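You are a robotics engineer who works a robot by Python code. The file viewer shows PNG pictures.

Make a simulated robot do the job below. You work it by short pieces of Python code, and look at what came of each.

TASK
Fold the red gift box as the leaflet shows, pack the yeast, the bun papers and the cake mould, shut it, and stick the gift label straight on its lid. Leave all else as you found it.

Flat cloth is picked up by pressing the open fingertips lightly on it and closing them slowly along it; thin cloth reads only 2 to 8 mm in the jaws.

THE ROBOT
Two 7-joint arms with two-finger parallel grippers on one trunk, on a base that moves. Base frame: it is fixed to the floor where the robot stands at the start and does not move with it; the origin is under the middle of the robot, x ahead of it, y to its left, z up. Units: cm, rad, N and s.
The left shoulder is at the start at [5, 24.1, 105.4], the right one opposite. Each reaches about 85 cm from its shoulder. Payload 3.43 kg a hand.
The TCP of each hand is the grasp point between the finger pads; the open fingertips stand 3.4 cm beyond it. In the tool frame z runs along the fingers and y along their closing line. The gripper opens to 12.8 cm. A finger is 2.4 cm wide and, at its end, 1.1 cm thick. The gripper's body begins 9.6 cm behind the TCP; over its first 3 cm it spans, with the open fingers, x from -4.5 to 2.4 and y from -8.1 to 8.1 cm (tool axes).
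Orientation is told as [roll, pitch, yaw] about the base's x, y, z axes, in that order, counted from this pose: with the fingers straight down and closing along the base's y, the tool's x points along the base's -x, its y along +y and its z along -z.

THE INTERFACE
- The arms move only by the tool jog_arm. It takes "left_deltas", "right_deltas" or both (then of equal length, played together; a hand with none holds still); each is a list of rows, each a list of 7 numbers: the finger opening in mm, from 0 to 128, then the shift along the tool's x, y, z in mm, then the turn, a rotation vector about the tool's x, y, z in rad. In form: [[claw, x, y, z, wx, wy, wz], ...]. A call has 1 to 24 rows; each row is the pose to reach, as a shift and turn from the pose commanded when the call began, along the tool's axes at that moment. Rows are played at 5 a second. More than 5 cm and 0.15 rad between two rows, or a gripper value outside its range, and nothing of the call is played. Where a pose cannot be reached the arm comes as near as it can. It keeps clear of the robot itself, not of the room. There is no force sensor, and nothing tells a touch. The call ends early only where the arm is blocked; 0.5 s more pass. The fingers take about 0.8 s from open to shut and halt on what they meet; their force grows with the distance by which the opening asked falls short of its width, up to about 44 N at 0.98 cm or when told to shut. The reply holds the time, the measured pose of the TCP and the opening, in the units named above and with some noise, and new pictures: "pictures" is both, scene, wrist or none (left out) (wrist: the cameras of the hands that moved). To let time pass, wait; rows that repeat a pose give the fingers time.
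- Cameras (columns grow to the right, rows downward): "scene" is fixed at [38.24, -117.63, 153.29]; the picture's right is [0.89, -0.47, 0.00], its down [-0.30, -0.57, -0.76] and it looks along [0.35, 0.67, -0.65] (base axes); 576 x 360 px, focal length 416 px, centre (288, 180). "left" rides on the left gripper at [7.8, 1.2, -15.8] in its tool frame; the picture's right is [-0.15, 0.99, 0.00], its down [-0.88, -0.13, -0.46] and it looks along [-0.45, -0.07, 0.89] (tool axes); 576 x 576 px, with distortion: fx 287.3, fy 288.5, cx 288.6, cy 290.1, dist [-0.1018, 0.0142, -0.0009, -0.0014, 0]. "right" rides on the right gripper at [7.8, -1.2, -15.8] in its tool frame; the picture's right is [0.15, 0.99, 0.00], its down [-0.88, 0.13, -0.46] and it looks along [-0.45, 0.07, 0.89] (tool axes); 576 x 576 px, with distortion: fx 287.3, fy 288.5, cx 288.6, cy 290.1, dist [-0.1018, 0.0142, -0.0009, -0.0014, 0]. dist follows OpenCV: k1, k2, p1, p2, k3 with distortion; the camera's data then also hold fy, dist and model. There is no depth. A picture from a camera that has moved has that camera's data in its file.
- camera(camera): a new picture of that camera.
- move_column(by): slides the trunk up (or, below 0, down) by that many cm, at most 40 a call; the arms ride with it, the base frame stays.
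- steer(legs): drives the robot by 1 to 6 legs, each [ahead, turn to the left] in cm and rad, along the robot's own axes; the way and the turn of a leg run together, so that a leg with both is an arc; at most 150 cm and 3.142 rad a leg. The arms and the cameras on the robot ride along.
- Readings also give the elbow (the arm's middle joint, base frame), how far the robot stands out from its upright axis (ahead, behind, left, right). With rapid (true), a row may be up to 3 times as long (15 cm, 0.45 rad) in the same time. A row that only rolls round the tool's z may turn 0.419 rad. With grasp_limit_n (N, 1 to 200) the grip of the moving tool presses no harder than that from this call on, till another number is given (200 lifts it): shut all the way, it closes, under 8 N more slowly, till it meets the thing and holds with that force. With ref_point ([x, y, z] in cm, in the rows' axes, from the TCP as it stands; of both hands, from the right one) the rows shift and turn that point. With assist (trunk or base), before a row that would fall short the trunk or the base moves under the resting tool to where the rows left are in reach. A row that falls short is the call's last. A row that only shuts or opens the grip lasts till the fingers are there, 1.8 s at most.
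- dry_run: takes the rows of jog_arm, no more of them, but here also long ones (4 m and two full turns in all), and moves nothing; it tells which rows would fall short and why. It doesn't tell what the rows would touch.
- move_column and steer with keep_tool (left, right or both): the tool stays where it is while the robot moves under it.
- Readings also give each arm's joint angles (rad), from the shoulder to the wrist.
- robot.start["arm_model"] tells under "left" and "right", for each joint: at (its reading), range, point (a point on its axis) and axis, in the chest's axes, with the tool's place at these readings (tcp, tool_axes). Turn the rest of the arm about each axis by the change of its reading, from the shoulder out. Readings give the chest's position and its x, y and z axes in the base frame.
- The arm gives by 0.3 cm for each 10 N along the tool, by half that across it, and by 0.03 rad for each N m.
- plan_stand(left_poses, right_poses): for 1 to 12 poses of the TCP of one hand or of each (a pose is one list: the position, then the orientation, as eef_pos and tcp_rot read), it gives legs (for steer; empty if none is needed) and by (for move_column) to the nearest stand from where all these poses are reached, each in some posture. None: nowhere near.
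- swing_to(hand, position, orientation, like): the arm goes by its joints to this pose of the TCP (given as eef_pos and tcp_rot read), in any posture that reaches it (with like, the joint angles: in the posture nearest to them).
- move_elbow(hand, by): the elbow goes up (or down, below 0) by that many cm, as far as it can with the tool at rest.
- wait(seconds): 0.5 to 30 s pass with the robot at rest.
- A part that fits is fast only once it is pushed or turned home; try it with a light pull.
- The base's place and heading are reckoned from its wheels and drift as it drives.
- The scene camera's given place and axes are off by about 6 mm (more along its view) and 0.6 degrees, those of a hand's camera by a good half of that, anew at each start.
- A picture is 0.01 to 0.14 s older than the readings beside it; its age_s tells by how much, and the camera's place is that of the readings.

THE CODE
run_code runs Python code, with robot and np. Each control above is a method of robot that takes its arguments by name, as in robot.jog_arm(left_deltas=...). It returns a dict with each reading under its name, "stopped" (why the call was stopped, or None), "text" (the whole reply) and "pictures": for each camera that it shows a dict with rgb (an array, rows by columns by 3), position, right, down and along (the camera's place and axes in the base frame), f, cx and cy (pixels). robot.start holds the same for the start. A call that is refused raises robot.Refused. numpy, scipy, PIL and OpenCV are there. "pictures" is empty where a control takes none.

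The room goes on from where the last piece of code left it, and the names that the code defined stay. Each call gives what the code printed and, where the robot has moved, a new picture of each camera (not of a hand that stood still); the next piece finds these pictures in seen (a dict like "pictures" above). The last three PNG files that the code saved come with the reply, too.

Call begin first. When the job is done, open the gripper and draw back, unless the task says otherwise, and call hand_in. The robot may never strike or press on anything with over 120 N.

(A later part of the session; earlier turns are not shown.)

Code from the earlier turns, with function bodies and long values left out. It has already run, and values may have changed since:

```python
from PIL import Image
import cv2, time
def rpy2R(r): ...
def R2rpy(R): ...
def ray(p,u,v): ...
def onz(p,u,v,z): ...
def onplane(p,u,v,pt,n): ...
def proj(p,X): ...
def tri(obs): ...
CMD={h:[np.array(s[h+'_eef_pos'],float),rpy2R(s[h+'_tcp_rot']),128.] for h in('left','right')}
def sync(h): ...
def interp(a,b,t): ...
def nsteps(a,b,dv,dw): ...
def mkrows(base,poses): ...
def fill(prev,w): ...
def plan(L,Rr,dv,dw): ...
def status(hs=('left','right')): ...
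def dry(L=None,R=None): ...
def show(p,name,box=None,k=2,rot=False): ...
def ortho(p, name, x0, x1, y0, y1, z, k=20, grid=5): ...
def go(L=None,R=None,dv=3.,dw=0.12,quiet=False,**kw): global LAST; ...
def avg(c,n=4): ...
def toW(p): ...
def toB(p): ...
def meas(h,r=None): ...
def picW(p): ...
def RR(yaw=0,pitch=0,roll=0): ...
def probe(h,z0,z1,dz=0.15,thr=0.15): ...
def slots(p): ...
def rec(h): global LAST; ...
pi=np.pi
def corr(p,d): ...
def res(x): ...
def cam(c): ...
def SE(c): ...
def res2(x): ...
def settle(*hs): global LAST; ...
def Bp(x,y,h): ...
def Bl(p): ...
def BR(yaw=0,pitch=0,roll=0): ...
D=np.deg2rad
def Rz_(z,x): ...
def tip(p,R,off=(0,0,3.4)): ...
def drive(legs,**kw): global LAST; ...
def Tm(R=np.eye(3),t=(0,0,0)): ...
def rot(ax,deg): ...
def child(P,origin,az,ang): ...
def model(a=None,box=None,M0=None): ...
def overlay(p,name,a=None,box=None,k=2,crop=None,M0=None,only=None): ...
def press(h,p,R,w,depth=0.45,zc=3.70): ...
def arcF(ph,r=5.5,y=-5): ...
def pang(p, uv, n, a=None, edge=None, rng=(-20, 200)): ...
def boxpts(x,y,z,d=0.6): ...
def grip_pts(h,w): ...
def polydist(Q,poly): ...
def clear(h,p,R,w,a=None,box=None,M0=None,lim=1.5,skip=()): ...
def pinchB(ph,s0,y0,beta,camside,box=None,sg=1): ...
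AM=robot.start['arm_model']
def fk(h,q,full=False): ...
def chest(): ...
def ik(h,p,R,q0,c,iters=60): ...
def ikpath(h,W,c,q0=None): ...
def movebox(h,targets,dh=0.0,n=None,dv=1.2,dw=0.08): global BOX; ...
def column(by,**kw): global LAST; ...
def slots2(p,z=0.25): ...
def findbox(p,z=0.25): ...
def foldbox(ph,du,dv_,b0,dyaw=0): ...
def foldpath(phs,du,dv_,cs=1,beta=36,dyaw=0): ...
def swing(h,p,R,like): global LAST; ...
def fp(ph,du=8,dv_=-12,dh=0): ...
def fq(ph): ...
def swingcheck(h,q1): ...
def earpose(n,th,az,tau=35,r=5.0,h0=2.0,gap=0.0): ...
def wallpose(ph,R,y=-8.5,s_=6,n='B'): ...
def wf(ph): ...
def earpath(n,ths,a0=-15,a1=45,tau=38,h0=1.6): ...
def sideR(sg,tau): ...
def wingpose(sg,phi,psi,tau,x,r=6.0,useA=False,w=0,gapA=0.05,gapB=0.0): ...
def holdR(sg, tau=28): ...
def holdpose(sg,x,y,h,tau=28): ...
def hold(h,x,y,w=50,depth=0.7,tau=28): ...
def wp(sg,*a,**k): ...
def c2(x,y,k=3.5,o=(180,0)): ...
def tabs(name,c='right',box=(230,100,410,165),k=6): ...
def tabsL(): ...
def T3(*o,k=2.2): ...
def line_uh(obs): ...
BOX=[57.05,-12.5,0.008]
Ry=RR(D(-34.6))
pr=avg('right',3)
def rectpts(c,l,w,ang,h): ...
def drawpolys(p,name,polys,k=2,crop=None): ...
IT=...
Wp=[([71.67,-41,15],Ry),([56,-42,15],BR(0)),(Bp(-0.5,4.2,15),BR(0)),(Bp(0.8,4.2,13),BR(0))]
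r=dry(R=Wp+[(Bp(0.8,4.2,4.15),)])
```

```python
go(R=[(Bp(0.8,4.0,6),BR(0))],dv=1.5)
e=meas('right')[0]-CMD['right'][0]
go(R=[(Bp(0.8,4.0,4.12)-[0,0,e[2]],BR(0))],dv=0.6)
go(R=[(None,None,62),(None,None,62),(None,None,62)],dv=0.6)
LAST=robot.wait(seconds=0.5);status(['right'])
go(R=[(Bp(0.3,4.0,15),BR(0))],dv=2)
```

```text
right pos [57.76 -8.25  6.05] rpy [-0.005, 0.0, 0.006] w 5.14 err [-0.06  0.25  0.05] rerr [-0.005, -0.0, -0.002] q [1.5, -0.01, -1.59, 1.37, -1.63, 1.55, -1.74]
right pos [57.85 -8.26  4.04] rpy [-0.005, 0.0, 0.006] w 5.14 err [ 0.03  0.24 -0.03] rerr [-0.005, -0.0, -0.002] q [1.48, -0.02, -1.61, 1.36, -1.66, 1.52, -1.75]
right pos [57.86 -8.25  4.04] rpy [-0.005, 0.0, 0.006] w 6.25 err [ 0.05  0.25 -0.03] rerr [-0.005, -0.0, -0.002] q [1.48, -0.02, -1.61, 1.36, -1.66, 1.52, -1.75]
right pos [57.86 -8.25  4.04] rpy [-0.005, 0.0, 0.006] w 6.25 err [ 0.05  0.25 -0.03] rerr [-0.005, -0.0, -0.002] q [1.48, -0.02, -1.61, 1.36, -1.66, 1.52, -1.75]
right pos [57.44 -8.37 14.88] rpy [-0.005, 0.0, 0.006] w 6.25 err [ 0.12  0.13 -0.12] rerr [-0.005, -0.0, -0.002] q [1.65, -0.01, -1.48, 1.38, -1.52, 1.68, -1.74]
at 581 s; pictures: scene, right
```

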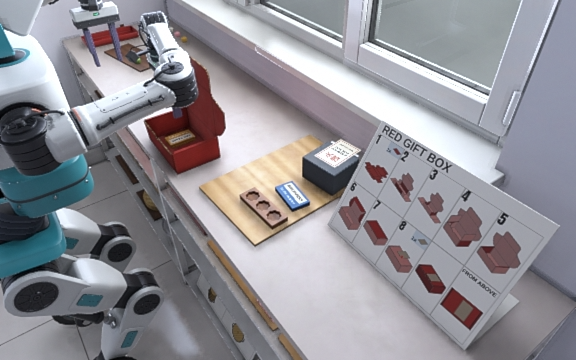

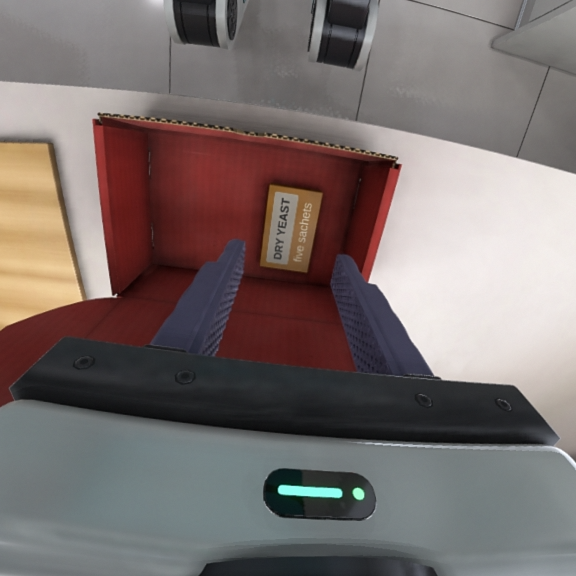

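```python
Rp=RR(D(-95.5))
Wp=[([56,-42,16],RR(0),70),([66,-52,14],RR(D(-60))),([71.6,-52.68,9],Rp)]
for w in plan(None,Wp,3,0.12)['right']:
    c=clear('right',w[0],w[1],70,lim=3)
    if c: print(w[0].round(1),c)
r=dry(R=Wp+[([71.6,-52.68,4.5],Rp)])
if 'every row' in r['text']:
    go(R=Wp); settle('right')
    pr=avg('right',2);drawpolys(pr,'a.png',[rectpts(*v) for v in IT.values()],k=2)
```

```text
every row is in reach
right pos [ 71.71 -52.43   9.05] rpy [0.003, -0.006, -1.659] w 6.95 err [0.11 0.25 0.05] rerr [-0.006, -0.002, 0.008] q [1.48, 0.81, -1.43, 1.16, -1.66, 1.62, -1.12]
at 588 s; pictures: scene, right, a.png
```

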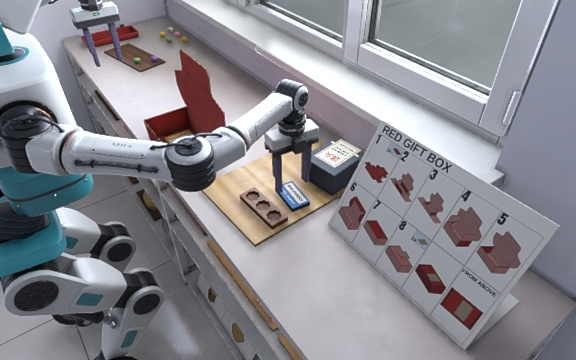

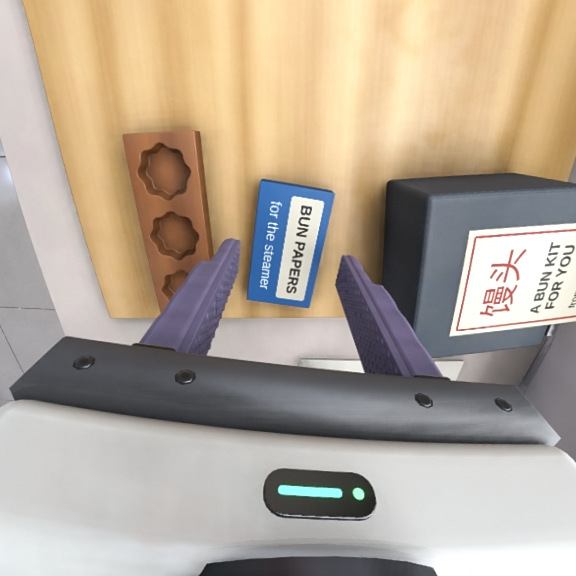

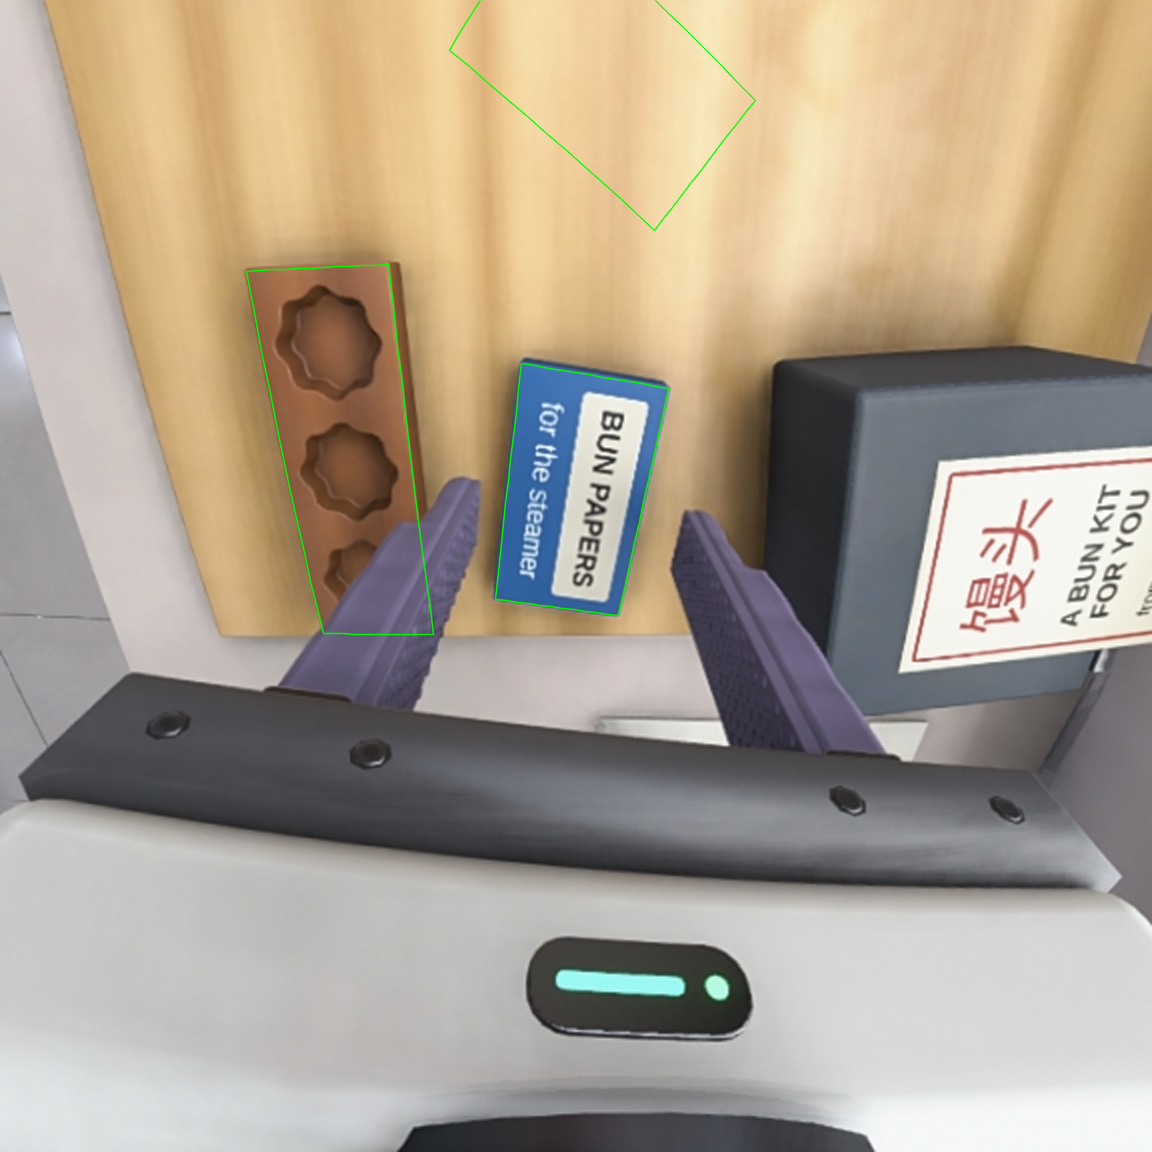

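```python
VP=[pr]
go(R=[([71.6,-52.68,4.5],Rp,72)],dv=1.5)
go(R=[(None,None,0)],grasp_limit_n=14)
LAST=robot.wait(seconds=0.5);status(['right'])
hp=meas('right')[0][2]
assert 4.9<LAST['right_gripper_opening']<6 if 'right_gripper_opening' in LAST else True
go(R=[([71.6,-52.68,9],)],dv=1.5)
Wp=[([66,-52,15],RR(D(-60))),([56,-42,15],BR(0)),(Bp(-0.5,-4,15),BR(0)),(Bp(0.7,-4,13),BR(0))]
go(R=Wp,dv=2.5); settle('right')
overlay(avg('right',2),'a.png',k=1.6)
```

```text
right pos [ 71.49 -52.59   4.36] rpy [0.001, 0.008, -1.673] w 7.23 err [-0.11  0.09 -0.14] rerr [0.008, -0.002, -0.006] q [1.4, 0.82, -1.44, 1.15, -1.67, 1.53, -1.13]
right pos [ 71.47 -52.58   4.37] rpy [0.002, 0.005, -1.673] w 5.52 err [-0.13  0.1  -0.13] rerr [0.005, -0.002, -0.006] q [1.4, 0.82, -1.44, 1.15, -1.68, 1.53, -1.12]
right pos [ 71.47 -52.58   4.37] rpy [0.002, 0.005, -1.673] w 5.48 err [-0.13  0.1  -0.13] rerr [0.005, -0.002, -0.006] q [1.4, 0.82, -1.44, 1.15, -1.68, 1.53, -1.12]
right pos [ 71.55 -52.54   8.95] rpy [0.001, 0.006, -1.676] w 5.48 err [-0.05  0.14 -0.05] rerr [0.006, -0.002, -0.009] q [1.48, 0.82, -1.42, 1.17, -1.66, 1.62, -1.12]
right pos [ 58.22 -16.26  12.85] rpy [0.003, 0.004, -0.001] w 5.48 err [ 0.44  0.24 -0.15] rerr [0.003, 0.004, -0.009] q [1.59, 0.24, -1.48, 1.6, -1.54, 1.67, -1.77]
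at 600 s; pictures: scene, right, a.png
```

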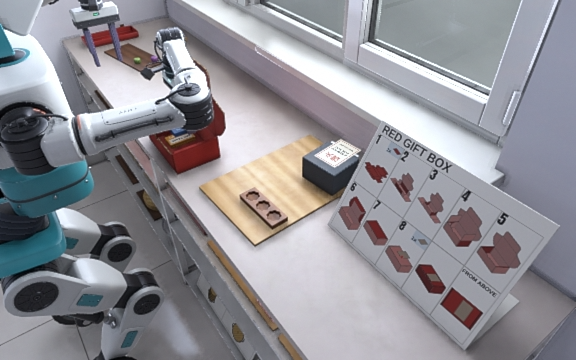

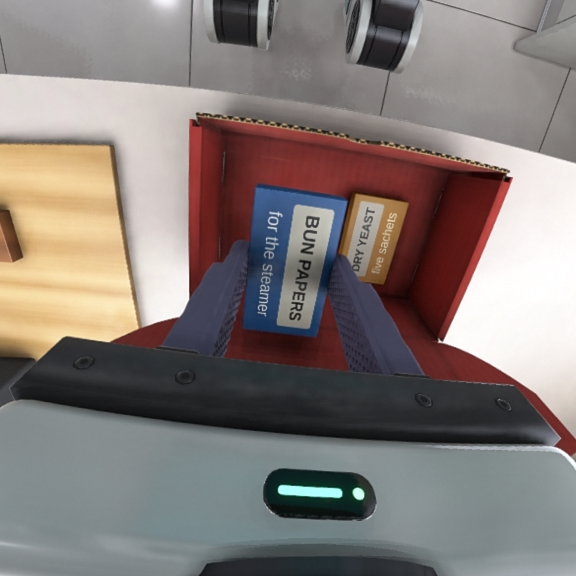

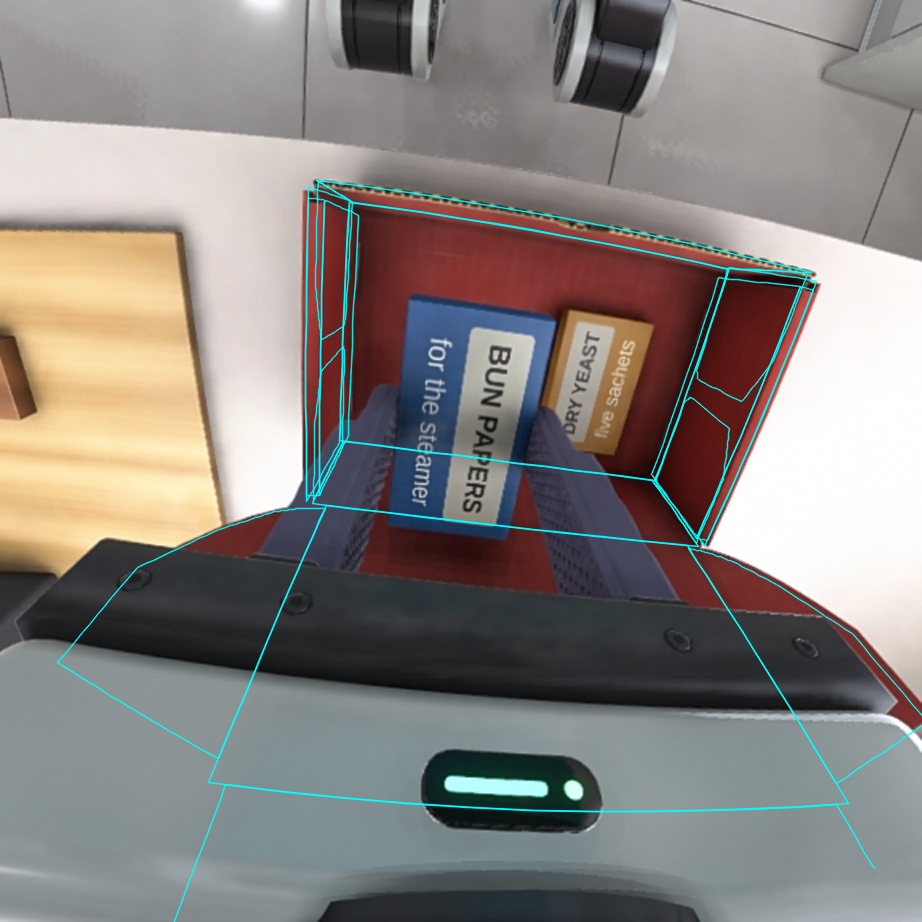

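```python
go(R=[(Bp(0.7,-3.9,6),BR(0))],dv=1.5)
e=meas('right')[0]-CMD['right'][0]
go(R=[(Bp(0.7,-3.9,4.0)-[0,0,e[2]],BR(0))],dv=0.6)
go(R=[(None,None,66),(None,None,66),(None,None,66)],dv=0.6,quiet=True)
LAST=robot.wait(seconds=0.5);status(['right'])
go(R=[(Bp(0.3,-3.9,15),BR(0))],dv=2)
p1=avg('right',2);show(p1,'a.png',k=1.5)
Rm=RR(D(-86.4))
Wp=[([56,-42,16],RR(0),70),([60,-52,14],RR(D(-60))),([62.7,-51.98,9],Rm)]
for w in plan(None,Wp,3,0.12)['right']:
    c=clear('right',w[0],w[1],70,lim=2)
    if c: print(w[0].round(1),c)
r=dry(R=Wp+[([62.7,-51.98,4.5],Rm)])
if 'every row' in r['text']:
    go(R=Wp); settle('right')
    pr=avg('right',2);drawpolys(pr,'b.png',[rectpts(*IT['mould'])],k=1.5)
```

```text
right pos [ 57.42 -16.46   6.2 ] rpy [-0.001, -0.003, 0.009] w 5.48 err [-0.36 -0.06  0.2 ] rerr [-0.001, -0.003, 0.001] q [1.49, 0.26, -1.56, 1.64, -1.66, 1.57, -1.75]
right pos [ 57.54 -16.62   4.14] rpy [-0.001, -0.003, 0.009] w 5.48 err [-0.24 -0.23  0.34] rerr [-0.001, -0.003, 0.001] q [1.45, 0.26, -1.59, 1.64, -1.69, 1.53, -1.75]
right pos [ 57.57 -16.64   4.13] rpy [0.0, -0.004, 0.006] w 6.59 err [-0.21 -0.24  0.33] rerr [0.0, -0.004, -0.002] q [1.45, 0.26, -1.59, 1.63, -1.69, 1.53, -1.76]
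right pos [ 56.87 -16.52  15.42] rpy [0.0, -0.004, 0.006] w 6.59 err [-0.51 -0.12  0.42] rerr [0.0, -0.004, -0.002] q [1.63, 0.25, -1.44, 1.65, -1.5, 1.71, -1.73]
every row is in reach
right pos [ 62.58 -51.93   9.04] rpy [-0.001, 0.0, -1.504] w 6.97 err [-0.12  0.05  0.04] rerr [-0.0, 0.001, 0.004] q [1.5, 1.09, -1.46, 1.65, -1.6, 1.62, -1.06]
at 612 s; pictures: scene, right, a.png, b.png
```

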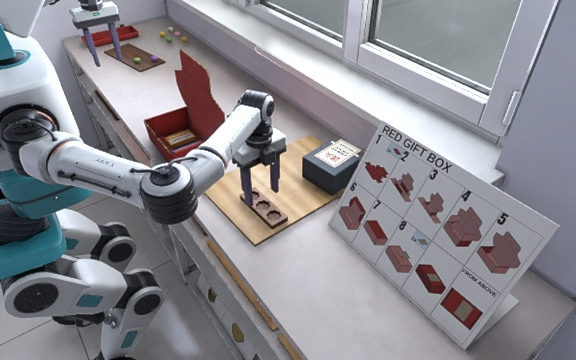

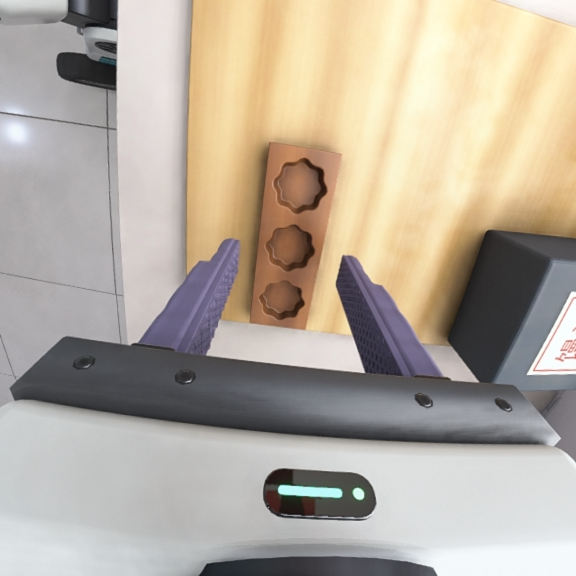

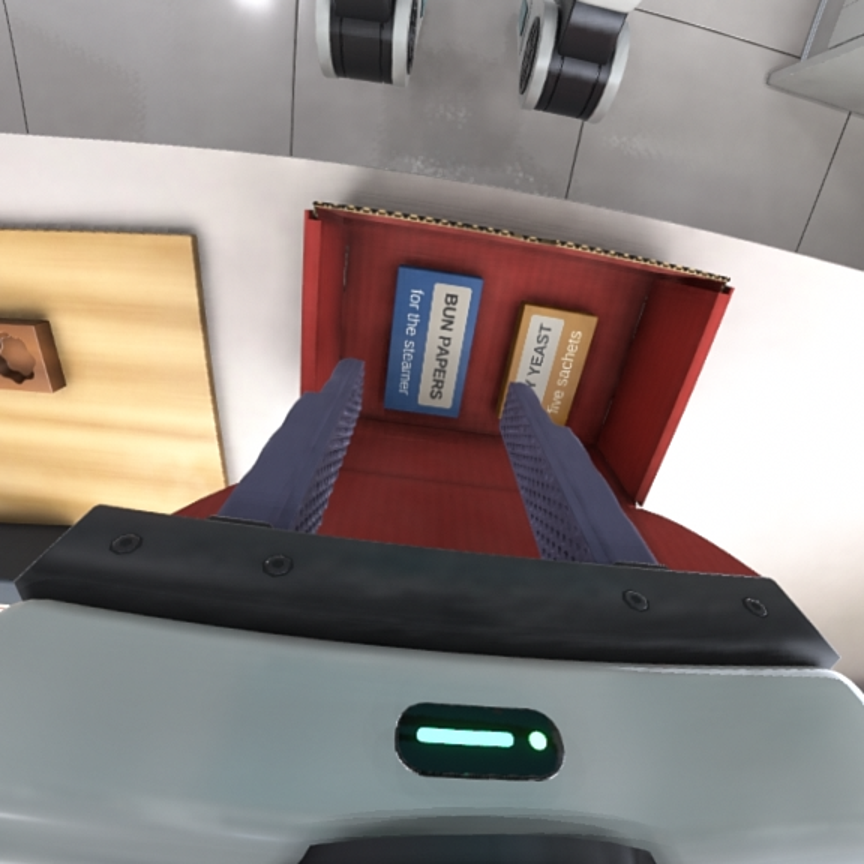

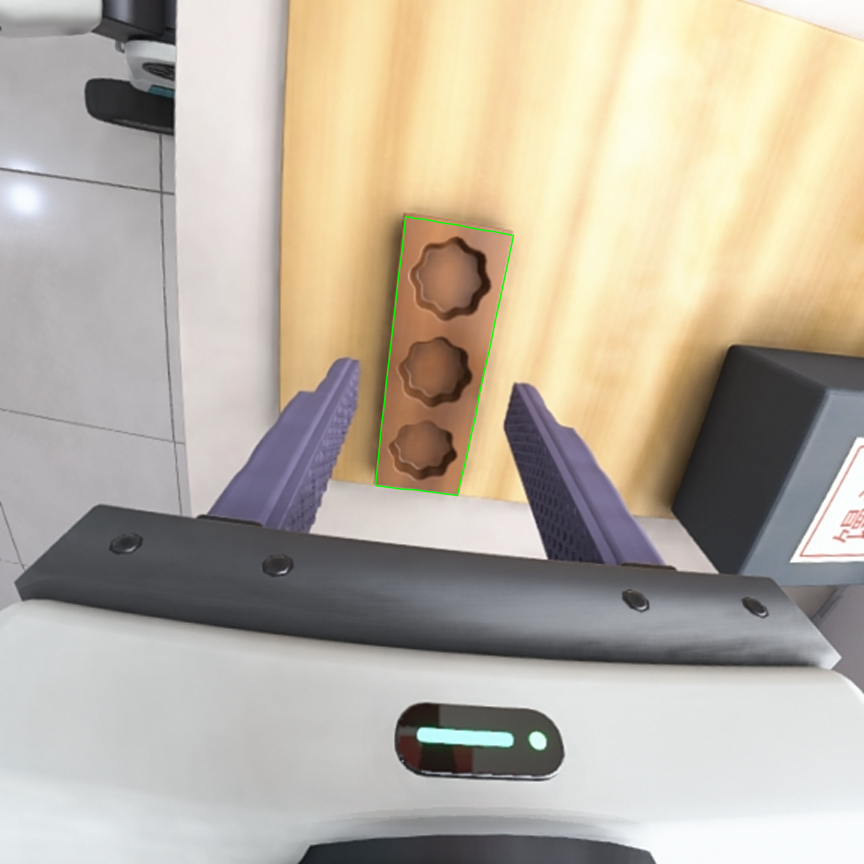

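```python
go(R=[([62.7,-51.98,4.6],Rm,72)],dv=1.5)
go(R=[(None,None,0)],grasp_limit_n=20)
LAST=robot.wait(seconds=0.5);status(['right'])
hp=meas('right')[0][2]
go(R=[([62.7,-51.98,9],)],dv=1.5)
Wp=[([53,-45,15],BR(-pi/2)),(Bp(-3.5,0,15),BR(-pi/2)),(Bp(-1.6,0,13),BR(-pi/2))]
for w in plan(None,Wp+[(Bp(-1.4,0,6.3),)],3,0.12)['right']:
    c=clear('right',w[0],w[1],52,lim=2.5)
    if c: print(w[0].round(1),c)
r=dry(R=Wp+[(Bp(-1.4,0,6.3),)])
```

```text
right pos [ 62.52 -52.22   4.75] rpy [0.01, 0.0, -1.507] w 7.4 err [-0.18 -0.24  0.15] rerr [0.001, -0.01, 0.001] q [1.4, 1.1, -1.49, 1.65, -1.66, 1.5, -1.07]
right pos [ 62.5  -52.19   4.76] rpy [0.01, 0.0, -1.507] w 5.12 err [-0.2  -0.21  0.16] rerr [0.001, -0.01, 0.001] q [1.4, 1.1, -1.49, 1.65, -1.66, 1.5, -1.07]
right pos [ 62.5  -52.19   4.76] rpy [0.01, 0.0, -1.507] w 5.12 err [-0.2  -0.21  0.16] rerr [0.001, -0.01, 0.001] q [1.4, 1.1, -1.49, 1.65, -1.66, 1.5, -1.07]
right pos [ 62.46 -52.35   9.36] rpy [0.01, 0.002, -1.507] w 5.12 err [-0.24 -0.37  0.36] rerr [0.003, -0.01, 0.001] q [1.47, 1.1, -1.44, 1.66, -1.61, 1.61, -1.07]
[ 55.5 -12.5  13. ] {'body:lid': 1.5, 'body:tuck': 1.4}
[ 55.5 -12.5  10.8] {'f-:F': 2.2, 'body:lid': 1.2, 'body:tuck': 1.3}
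[ 55.6 -12.5   8.5] {'f-:F': 1.8, 'body:lid': 1.1, 'body:tuck': 1.4}
[ 55.7 -12.5   6.3] {'f-:F': 1.7, 'body:lid': 0.9, 'body:tuck': 1.8}
every row is in reach
at 617 s; pictures: scene, right
```

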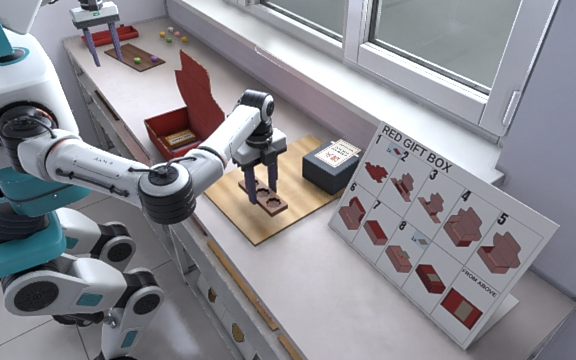

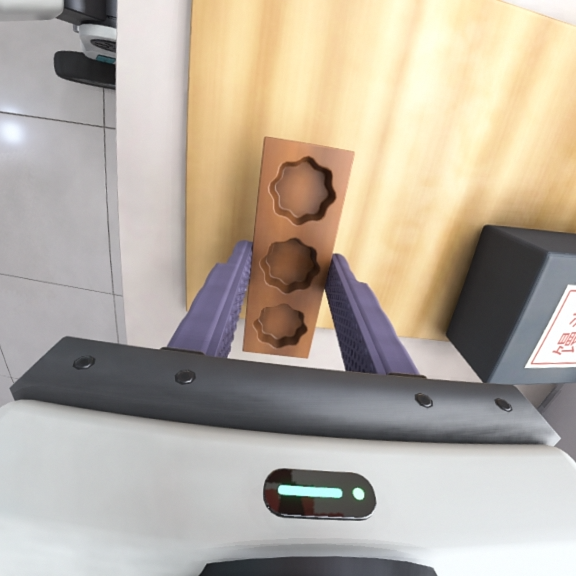

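```python
go(R=Wp[:2]+[(Bp(-2.0,0,13.5),BR(-pi/2))],dv=2.5); settle('right')
overlay(avg('right',2),'a.png',k=1.6)
```

```text
right pos [ 54.98 -12.67  13.69] rpy [0.008, -0.002, -1.562] w 5.12 err [-0.07 -0.16  0.19] rerr [-0.002, -0.008, 0.001] q [1.64, 0.14, -1.49, 1.62, -1.5, 1.66, -0.08]
at 622 s; pictures: scene, right, a.png
```

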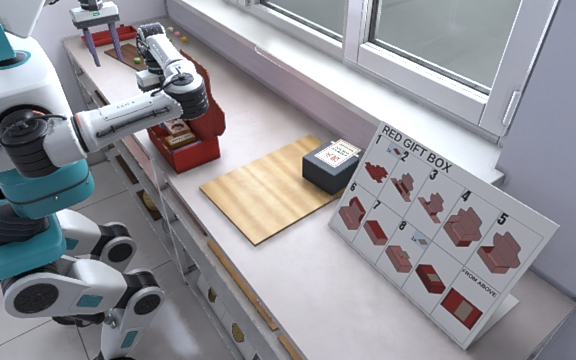

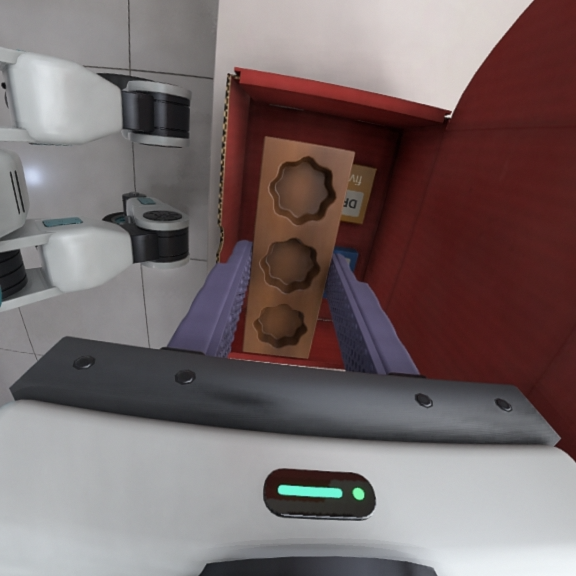

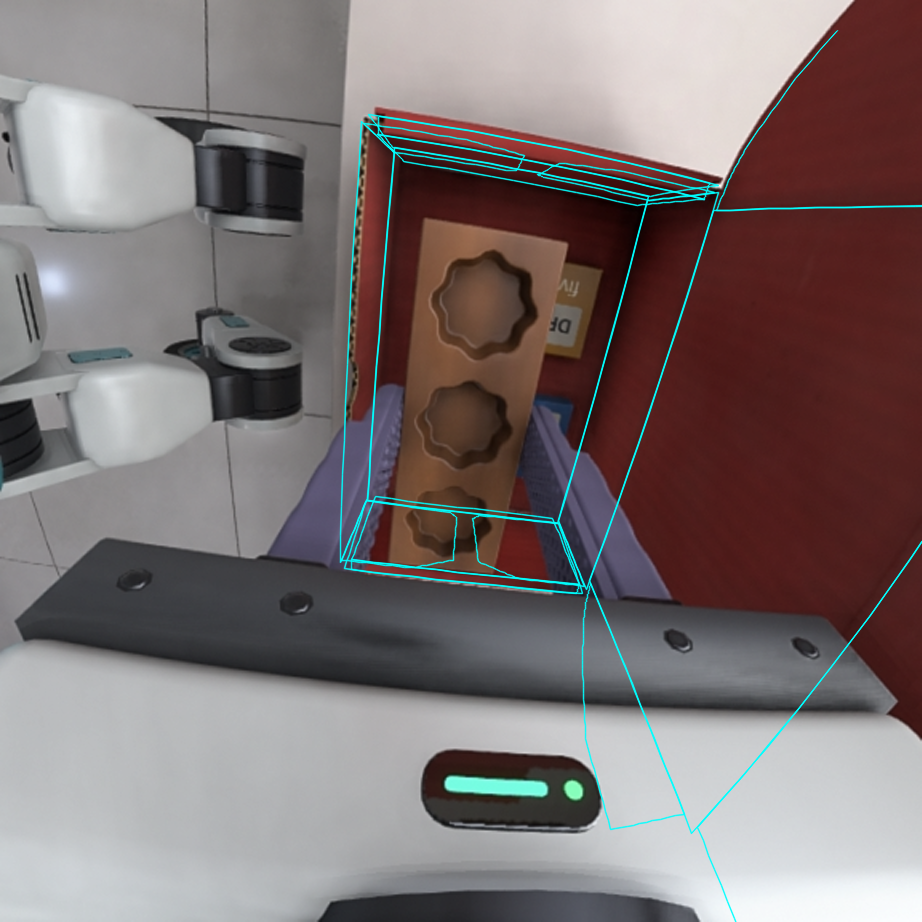

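```python
go(R=[(Bp(-1.3,0.1,11),BR(-pi/2)),(Bp(-1.0,0.1,7.8),BR(-pi/2))],dv=1.5)
settle('right')
go(R=[(Bp(-1.0,0.1,6.45),BR(-pi/2))],dv=0.4)
go(R=[(None,None,62),(None,None,62),(None,None,62)],dv=0.6,quiet=True)
LAST=robot.wait(seconds=0.5);status(['right'])
go(R=[(Bp(-1.3,0.1,11),BR(-pi/2)),(Bp(-3,0,17),BR(-pi/2),110)],dv=2)
p1=avg('right',2);show(p1,'a.png',k=1.6)
```

```text
right pos [ 56.11 -12.31   7.85] rpy [-0.001, 0.003, -1.562] w 5.12 err [0.06 0.1  0.05] rerr [0.003, 0.001, 0.001] q [1.55, 0.14, -1.57, 1.59, -1.6, 1.57, -0.11]
right pos [ 55.9  -12.45   6.35] rpy [-0.003, 0.003, -1.562] w 5.12 err [-0.14 -0.04 -0.1 ] rerr [0.003, 0.003, 0.001] q [1.52, 0.14, -1.58, 1.59, -1.62, 1.55, -0.11]
right pos [ 55.9  -12.46   6.36] rpy [-0.001, 0.003, -1.562] w 6.23 err [-0.15 -0.05 -0.09] rerr [0.003, 0.001, 0.001] q [1.52, 0.14, -1.58, 1.59, -1.62, 1.55, -0.11]
right pos [ 53.98 -12.35  16.81] rpy [-0.001, 0.001, -1.562] w 11.03 err [-0.07  0.18 -0.19] rerr [0.001, 0.001, 0.001] q [1.69, 0.14, -1.44, 1.63, -1.44, 1.71, -0.05]
at 628 s; pictures: scene, right, a.png
```

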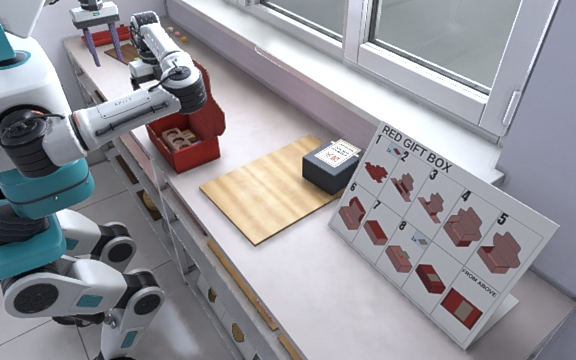

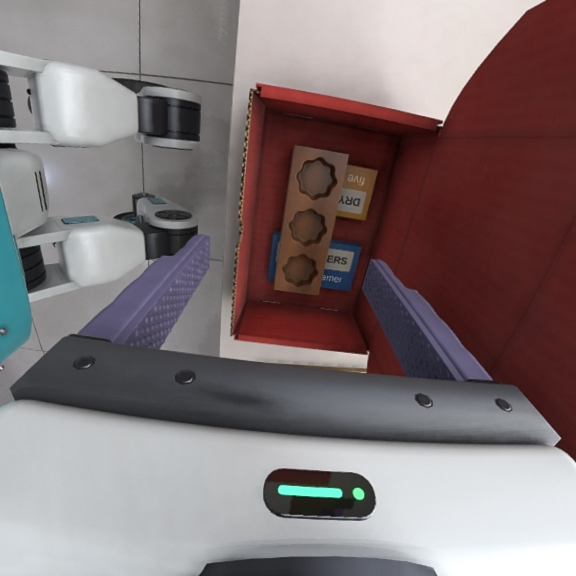

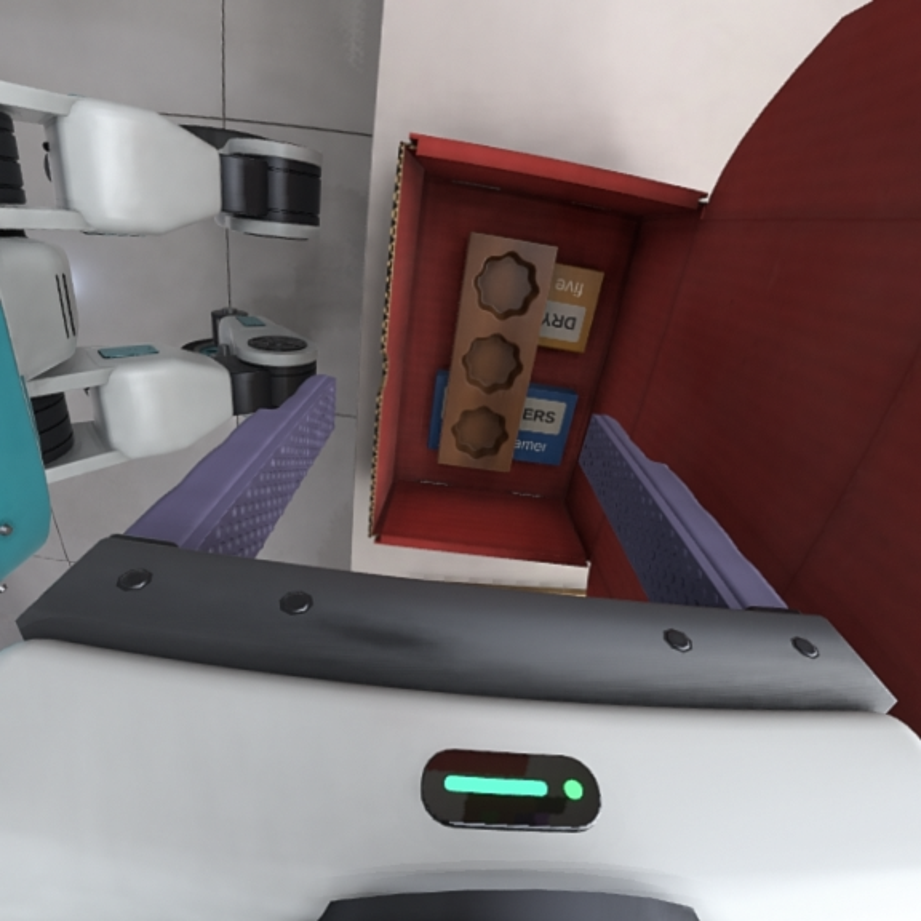

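```python
print(chest(),AM['left']['range'])
def flappose(sg,th,ph,t0=3.5,s0=9.3,box=None):
    n='lL' if sg>0 else 'lR'
    T=model({'lid':ph,n:th},box)[0];F=T[n];es=T['lid'][:3,0];et=F[:3,0]
    R=Rz_(-es,-et)
    return tip(F[:3,3]+t0*et+s0*es,R),R
path=[(0,0,15),(0,0,9.3),(30,0,9.3),(60,0,9.3),(94,0,9.3),(94,20,9.3),(94,40,9.3),(94,57,9.3),(94,57,14)]
for c in ([chest()[0]-9.5,chest()[1],45],[chest()[0]-11,chest()[1],48]):
  print('chest',c)
  for h,sg in(('left',1),('right',-1)):
    print(h);ikpath(h,[flappose(sg,th,ph,s0=s) for th,ph,s in path],np.array(c))
for th,ph,s in path:
    p,R=flappose(1,th,ph,s0=s);print(th,ph,Bl(p).round(1),np.round(R2rpy(R),2),clear('left',p,R,3,dict(lid=ph,lL=th,lR=th),lim=2.2,skip=('lL',)))
```

```text
[ 14.41 -16.19  32.06] [[-1.15192, 2.96706], [-0.40143, 2.56563], [-2.56563, 2.56563], [0.03491, 2.51327], [-2.86234, 2.86234], [-2.00713, 2.00713], [-3.00197, 3.00197]]
chest [np.float64(4.913557483775451), np.float64(-16.19335236020944), 45]
left
   err 0.0 [ 1.73  0.32 -1.73  0.91 -1.37  1.6  -0.99] elbow [40. 16. 49.] wrist [66.  1. 50.]
   err 0.0 [ 1.62  0.34 -1.72  0.94 -1.44  1.52 -0.97] elbow [40. 16. 46.] wrist [66.  1. 44.]
   err 0.0 [ 1.63  0.39 -1.73  1.07 -1.43  1.51 -0.37] elbow [39. 18. 47.] wrist [64.  1. 44.]
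   err 0.0 [ 1.64  0.4  -1.73  1.14 -1.43  1.5   0.22] elbow [39. 18. 47.] wrist [63. -0. 44.]
   err 0.0 [ 1.65  0.36 -1.74  1.15 -1.43  1.5   0.85] elbow [40. 17. 47.] wrist [62. -2. 44.]
   err 0.0 [ 1.6   0.61 -1.73  1.78 -1.87  1.32  1.31] elbow [36. 24. 46.] wrist [50. -3. 41.]
   err 0.0 [ 1.42  0.7  -1.79  2.13 -2.52  1.36  1.7 ] elbow [35. 26. 41.] wrist [39. -3. 34.]
   err 4.8 [ 1.64  0.42 -2.41  2.19 -2.86  1.43  2.39] elbow [39. 19. 45.] wrist [33. -3. 26.]
   err 3.2 [ 1.67  0.42 -2.4   2.35 -2.86  1.57  2.41] elbow [39. 19. 46.] wrist [29. -3. 28.]
right
   err 0.0 [ 1.71  0.12 -1.7   0.76 -1.37  1.62 -0.95] elbow [ 41. -42.  49.] wrist [ 66. -26.  50.]
   err 0.0 [ 1.61  0.14 -1.7   0.8  -1.44  1.53 -0.93] elbow [ 41. -43.  46.] wrist [ 66. -26.  44.]
   err 0.0 [ 1.62  0.19 -1.72  0.94 -1.43  1.52 -0.32] elbow [ 41. -44.  46.] wrist [ 64. -26.  44.]
   err 0.0 [ 1.63  0.2  -1.73  1.01 -1.42  1.51  0.27] elbow [ 41. -45.  47.] wrist [ 63. -24.  44.]
   err 0.0 [ 1.63  0.16 -1.73  1.   -1.41  1.51  0.89] elbow [ 41. -43.  47.] wrist [ 62. -22.  44.]
   err 0.0 [ 1.63  0.39 -1.76  1.66 -1.84  1.31  1.4 ] elbow [ 39. -50.  46.] wrist [ 50. -23.  41.]
   err 0.0 [ 1.52  0.43 -1.88  2.01 -2.44  1.37  1.84] elbow [ 39. -51.  43.] wrist [ 40. -23.  34.]
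   err 0.3 [ 1.5   0.27 -2.21  2.06 -2.86  1.52  2.27] elbow [ 40. -47.  42.] wrist [ 33. -23.  26.]
   err 0.0 [ 1.54  0.26 -2.2   2.22 -2.82  1.66  2.31] elbow [ 40. -47.  43.] wrist [ 29. -23.  28.]
chest [np.float64(3.4135574837754508), np.float64(-16.19335236020944), 48]
left
   err 0.0 [ 1.65  0.27 -1.7   0.78 -1.42  1.58 -1.05] elbow [39. 14. 50.] wrist [66.  1. 50.]
   err 0.0 [ 1.55  0.27 -1.68  0.79 -1.49  1.5  -1.05] elbow [39. 14. 47.] wrist [66.  1. 44.]
   err 0.0 [ 1.56  0.33 -1.7   0.94 -1.48  1.49 -0.43] elbow [38. 16. 47.] wrist [64.  1. 44.]
   err 0.0 [ 1.57  0.35 -1.71  1.03 -1.48  1.48  0.16] elbow [38. 17. 48.] wrist [63. -0. 44.]
   err 0.0 [ 1.57  0.31 -1.71  1.04 -1.48  1.48  0.79] elbow [38. 16. 48.] wrist [62. -2. 44.]
   err 0.0 [ 1.53  0.58 -1.72  1.7  -1.93  1.28  1.27] elbow [35. 23. 46.] wrist [50. -3. 41.]
   err 0.0 [ 1.34  0.67 -1.79  2.03 -2.58  1.3   1.67] elbow [33. 26. 42.] wrist [39. -3. 34.]
   err 5.7 [ 1.62  0.34 -2.49  2.07 -2.86  1.37  2.48] elbow [38. 17. 48.] wrist [33. -3. 26.]
   err 4.4 [ 1.66  0.34 -2.49  2.24 -2.86  1.5   2.5 ] elbow [38. 17. 49.] wrist [29. -3. 29.]
right
   err 0.0 [ 1.63  0.05 -1.66  0.6  -1.45  1.6  -1.03] elbow [ 39. -40.  50.] wrist [ 66. -26.  50.]
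   err 0.0 [ 1.53  0.06 -1.66  0.61 -1.5   1.51 -1.03] elbow [ 39. -40.  47.] wrist [ 66. -26.  44.]
   err 0.0 [ 1.55  0.13 -1.68  0.8  -1.49  1.5  -0.4 ] elbow [ 39. -42.  47.] wrist [ 64. -26.  44.]
   err 0.0 [ 1.56  0.15 -1.7   0.88 -1.48  1.49  0.2 ] elbow [ 39. -43.  47.] wrist [ 63. -24.  44.]
   err 0.0 [ 1.56  0.11 -1.7   0.87 -1.47  1.49  0.82] elbow [ 39. -42.  47.] wrist [ 62. -22.  44.]
   err 0.0 [ 1.55  0.36 -1.76  1.58 -1.9   1.28  1.36] elbow [ 38. -49.  47.] wrist [ 50. -23.  41.]
   err 0.0 [ 1.44  0.42 -1.89  1.92 -2.5   1.32  1.81] elbow [ 37. -51.  44.] wrist [ 40. -23.  34.]
   err 1.0 [ 1.5   0.22 -2.3   1.95 -2.86  1.43  2.34] elbow [ 39. -45.  44.] wrist [ 33. -23.  26.]
   err 0.3 [ 1.5   0.24 -2.26  2.12 -2.86  1.58  2.34] elbow [ 39. -46.  45.] wrist [ 29. -23.  28.]
0 0 [ 8.2 13.8 26.2] [0.03 0.   1.58] {}
0 0 [ 8.  13.8 20.5] [0.03 0.   1.58] {}
30 0 [ 6.2 13.3 20.5] [ 0.03 -0.02  2.1 ] {}
60 0 [ 4.9 12.  20.6] [ 0.02 -0.03  2.63] {'f+:lid': 2.2, 'f-:lid': 2.2}
94 0 [ 4.5 10.  20.6] [-0.   -0.03 -3.06] {'f+:lid': 2.0, 'f+:tuck': 2.0, 'f-:lid': 2.2, 'body:tuck': 1.2}
94 20 [ 0.3 10.  18.8] [ 0.02  0.31 -3.06] {'f+:lid': 2.0, 'f+:tuck': 2.0, 'f-:lid': 2.2, 'body:tuck': 1.2}
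94 40 [-3.1 10.  15.7] [ 0.05  0.66 -3.05] {'f+:lid': 2.0, 'f+:tuck': 2.0, 'f-:lid': 2.2, 'body:tuck': 1.2}
94 57 [-4.9 10.  12.2] [ 0.1   0.96 -3.01] {'f+:lid': 2.0, 'f+:tuck': 2.0, 'f+:L': 1.9, 'f+:L1': 1.6, 'f+:L2': 1.7, 'f-:FL': 1.9, 'f-:lid': 2.2, 'f-:L': 1.3, 'f-:L1': 1.2, 'f-:L2': 1.5, 'body:tuck': 1.2}
94 57 [-8.7 10.  14.9] [ 0.1   0.96 -3.01] {'f+:lid': 2.1, 'f+:tuck': 2.0, 'f-:lid': 2.2}
at 628 s; pictures: none, as the robot has not moved
```

```python
def ikmargin(h,W,c,q0=None):
    q=np.array(LAST[h+'_joint angles'] if q0 is None else q0);rg=np.array(AM[h]['range']);em=0;mm=9;jm=0;el0=99
    for w in W:
        q,e,el,wr=ik(h,w[0],w[1],q,np.array(c,float),iters=30);em=max(em,e)
        m=np.minimum(q-rg[:,0],rg[:,1]-q);el0=min(el0,el[2])
        if m.min()<mm: mm=m.min();jm=m.argmin()
    return round(em,1),round(float(mm),2),int(jm),round(float(el0))
path=[(0,0,12.5),(0,0,9.3),(45,0,9.3),(94,0,9.3),(94,20,9.3),(94,40,9.3),(94,50,9.3),(94,57,9.3),(94,57,13)]
for cu in(1,3,5,8):
  for ch in(28,32,36,40):
    print(cu,ch,[ikmargin(h,[flappose(sg,th,ph,s0=s) for th,ph,s in path],[cu,-16.2,ch]) for h,sg in(('left',1),('right',-1))])
```

```text
1 28 [(np.float64(2.6), 0.12, 3, 32), (np.float64(3.9), 0.0, 3, 35)]
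1 32 [(np.float64(94.9), 0.0, 1, 34), (np.float64(182.8), 0.0, 3, 6)]
1 36 [(np.float64(0.1), 0.05, 4, 34), (np.float64(196.7), 0.0, 3, 9)]
1 40 [(np.float64(2.0), 0.0, 4, 37), (np.float64(193.2), 0.0, 3, 15)]
3 28 [(np.float64(0.2), 0.05, 3, 32), (np.float64(188.6), 0.0, 3, 2)]
3 32 [(np.float64(0.0), 0.07, 3, 33), (np.float64(187.8), 0.0, 3, 5)]
3 36 [(np.float64(0.0), 0.04, 4, 34), (np.float64(0.0), 0.19, 4, 38)]
3 40 [(np.float64(2.4), 0.0, 4, 37), (np.float64(0.0), 0.08, 4, 39)]
5 28 [(np.float64(0.6), 0.0, 3, 32), (np.float64(0.0), 0.1, 5, 37)]
5 32 [(np.float64(0.0), 0.0, 3, 33), (np.float64(0.0), 0.15, 3, 37)]
5 36 [(np.float64(0.0), 0.03, 4, 34), (np.float64(0.0), 0.18, 3, 38)]
5 40 [(np.float64(2.7), 0.0, 4, 37), (np.float64(0.0), 0.08, 4, 39)]
8 28 [(np.float64(6.7), 0.0, 3, 34), (np.float64(0.0), 0.06, 3, 38)]
8 32 [(np.float64(5.8), 0.0, 3, 34), (np.float64(0.0), 0.07, 3, 38)]
8 36 [(np.float64(3.0), 0.0, 3, 35), (np.float64(0.0), 0.11, 3, 39)]
8 40 [(np.float64(2.7), 0.0, 4, 37), (np.float64(0.0), 0.09, 4, 39)]
at 628 s; pictures: none, as the robot has not moved
```

```python
B2=[BOX[0]+1.0,-15.5,0.0]
for cu,ch in((3.5,34),(4,33),(4.5,34)):
    out=[]
    for h,sg in(('left',1),('right',-1)):
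        W_=[flappose(sg,th,ph,s0=s) for th,ph,s in path[:4]]+[flappose(sg,th,ph,s0=s,box=B2) for th,ph,s in path[3:]]
        out.append(ikmargin(h,W_,[cu,-16.2,ch]))
    print(cu,ch,out)
go(R=[([54,-30,26],BR(-pi/2),40)],L=[([52,12,26],BR(pi/2),40)])
drive([[-10.3,0]])
column(34-chest()[2])
status()
```

```text
3.5 34 [(np.float64(0.0), 0.15, 3, 35), (np.float64(0.0), 0.17, 3, 36)]
4 33 [(np.float64(0.0), 0.12, 3, 35), (np.float64(0.0), 0.15, 3, 36)]
4.5 34 [(np.float64(0.0), 0.12, 3, 35), (np.float64(0.0), 0.14, 3, 36)]
left pos [51.99 12.07 26.38] rpy [0.0, 0.002, 1.579] w 4.01 err [-0.01  0.07  0.38] rerr [-0.002, -0.0, 0.0] q [1.96, 1.04, -1.44, 1.95, -1.2, 1.92, -0.6]
right pos [ 53.85 -30.18  25.74] rpy [-0.001, 0.003, -1.557] w 7.43 err [-0.15 -0.18 -0.26] rerr [0.003, 0.001, 0.006] q [1.94, 0.67, -1.46, 1.87, -1.18, 1.8, -0.3]
None [6.19, -15.93, 0.141] [  4.16 -16.58]
None [  3.99 -16.36  34.01] [-25.1, 15.0]
left pos [41.57 11.9  28.12] rpy [0.0, 0.002, 1.579] w 4.01 err [0. 0. 0.] rerr [0.0, 0.0, 0.0] q [1.99, 1.04, -1.48, 1.94, -1.19, 1.91, -0.6]
right pos [ 43.47 -30.27  27.65] rpy [-0.004, 0.003, -1.56] w 4.02 err [0. 0. 0.] rerr [0.0, 0.0, 0.0] q [1.97, 0.67, -1.48, 1.86, -1.16, 1.79, -0.31]
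at 635 s; pictures: scene, right, left
```

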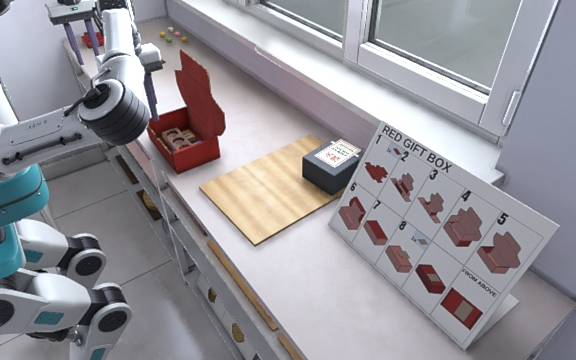

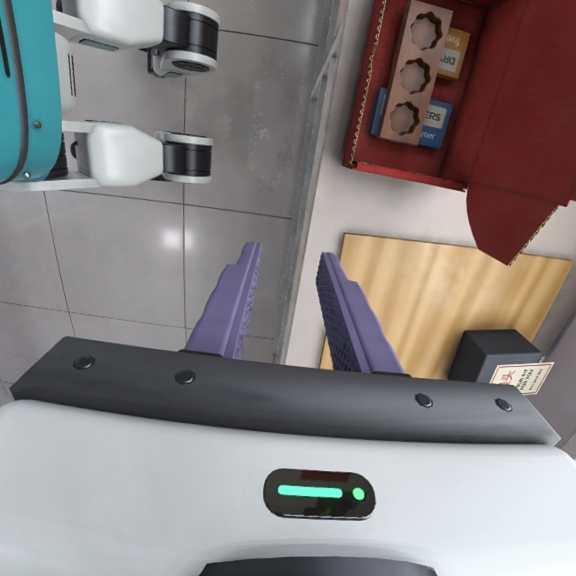

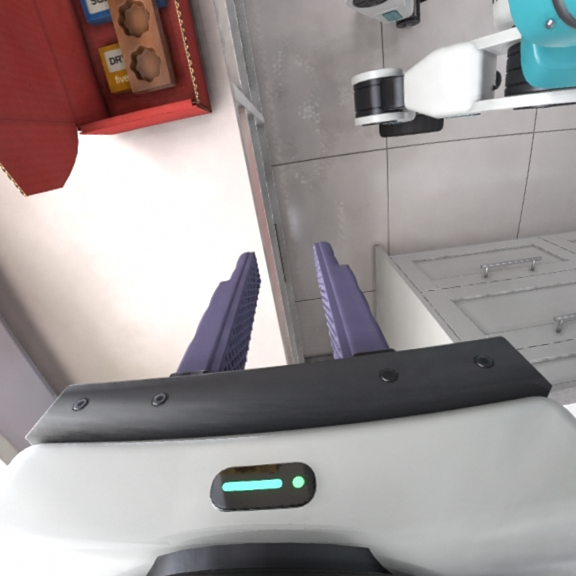

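```python
WL=[(Bp(0,17,26),BR(pi/2),30)];WR=[(Bp(0,-17,26),BR(-pi/2),30)]
r=dry(L=WL,R=WR)
go(L=WL,R=WR);settle('left','right')
pl=avg('left',3);pr=avg('right',3)
overlay(pl,'a.png',k=3,crop=(100,40,460,330),only=['bot','F','B','L','R','L1','R1','lid','tuck','lL','lR'])
overlay(pr,'b.png',k=3,crop=(130,40,490,330),only=['bot','F','B','L','R','L1','R1','lid','tuck','lL','lR'])
VL=[pl];VR=[pr]
```

```text
every row is in reach
left pos [56.97  4.62 25.91] rpy [-0.001, 0.002, 1.579] w 2.99 err [ 0.06  0.12 -0.09] rerr [-0.002, -0.001, 0.0] q [1.87, 0.56, -1.55, 1.31, -1.37, 1.81, -0.81]
right pos [ 57.31 -29.47  25.99] rpy [0.003, -0.002, -1.563] w 3.47 err [ 0.13  0.03 -0.01] rerr [-0.002, -0.003, -0.0] q [1.87, 0.43, -1.55, 1.27, -1.35, 1.79, -0.69]
at 638 s; pictures: scene, right, left, a.png, b.png
```

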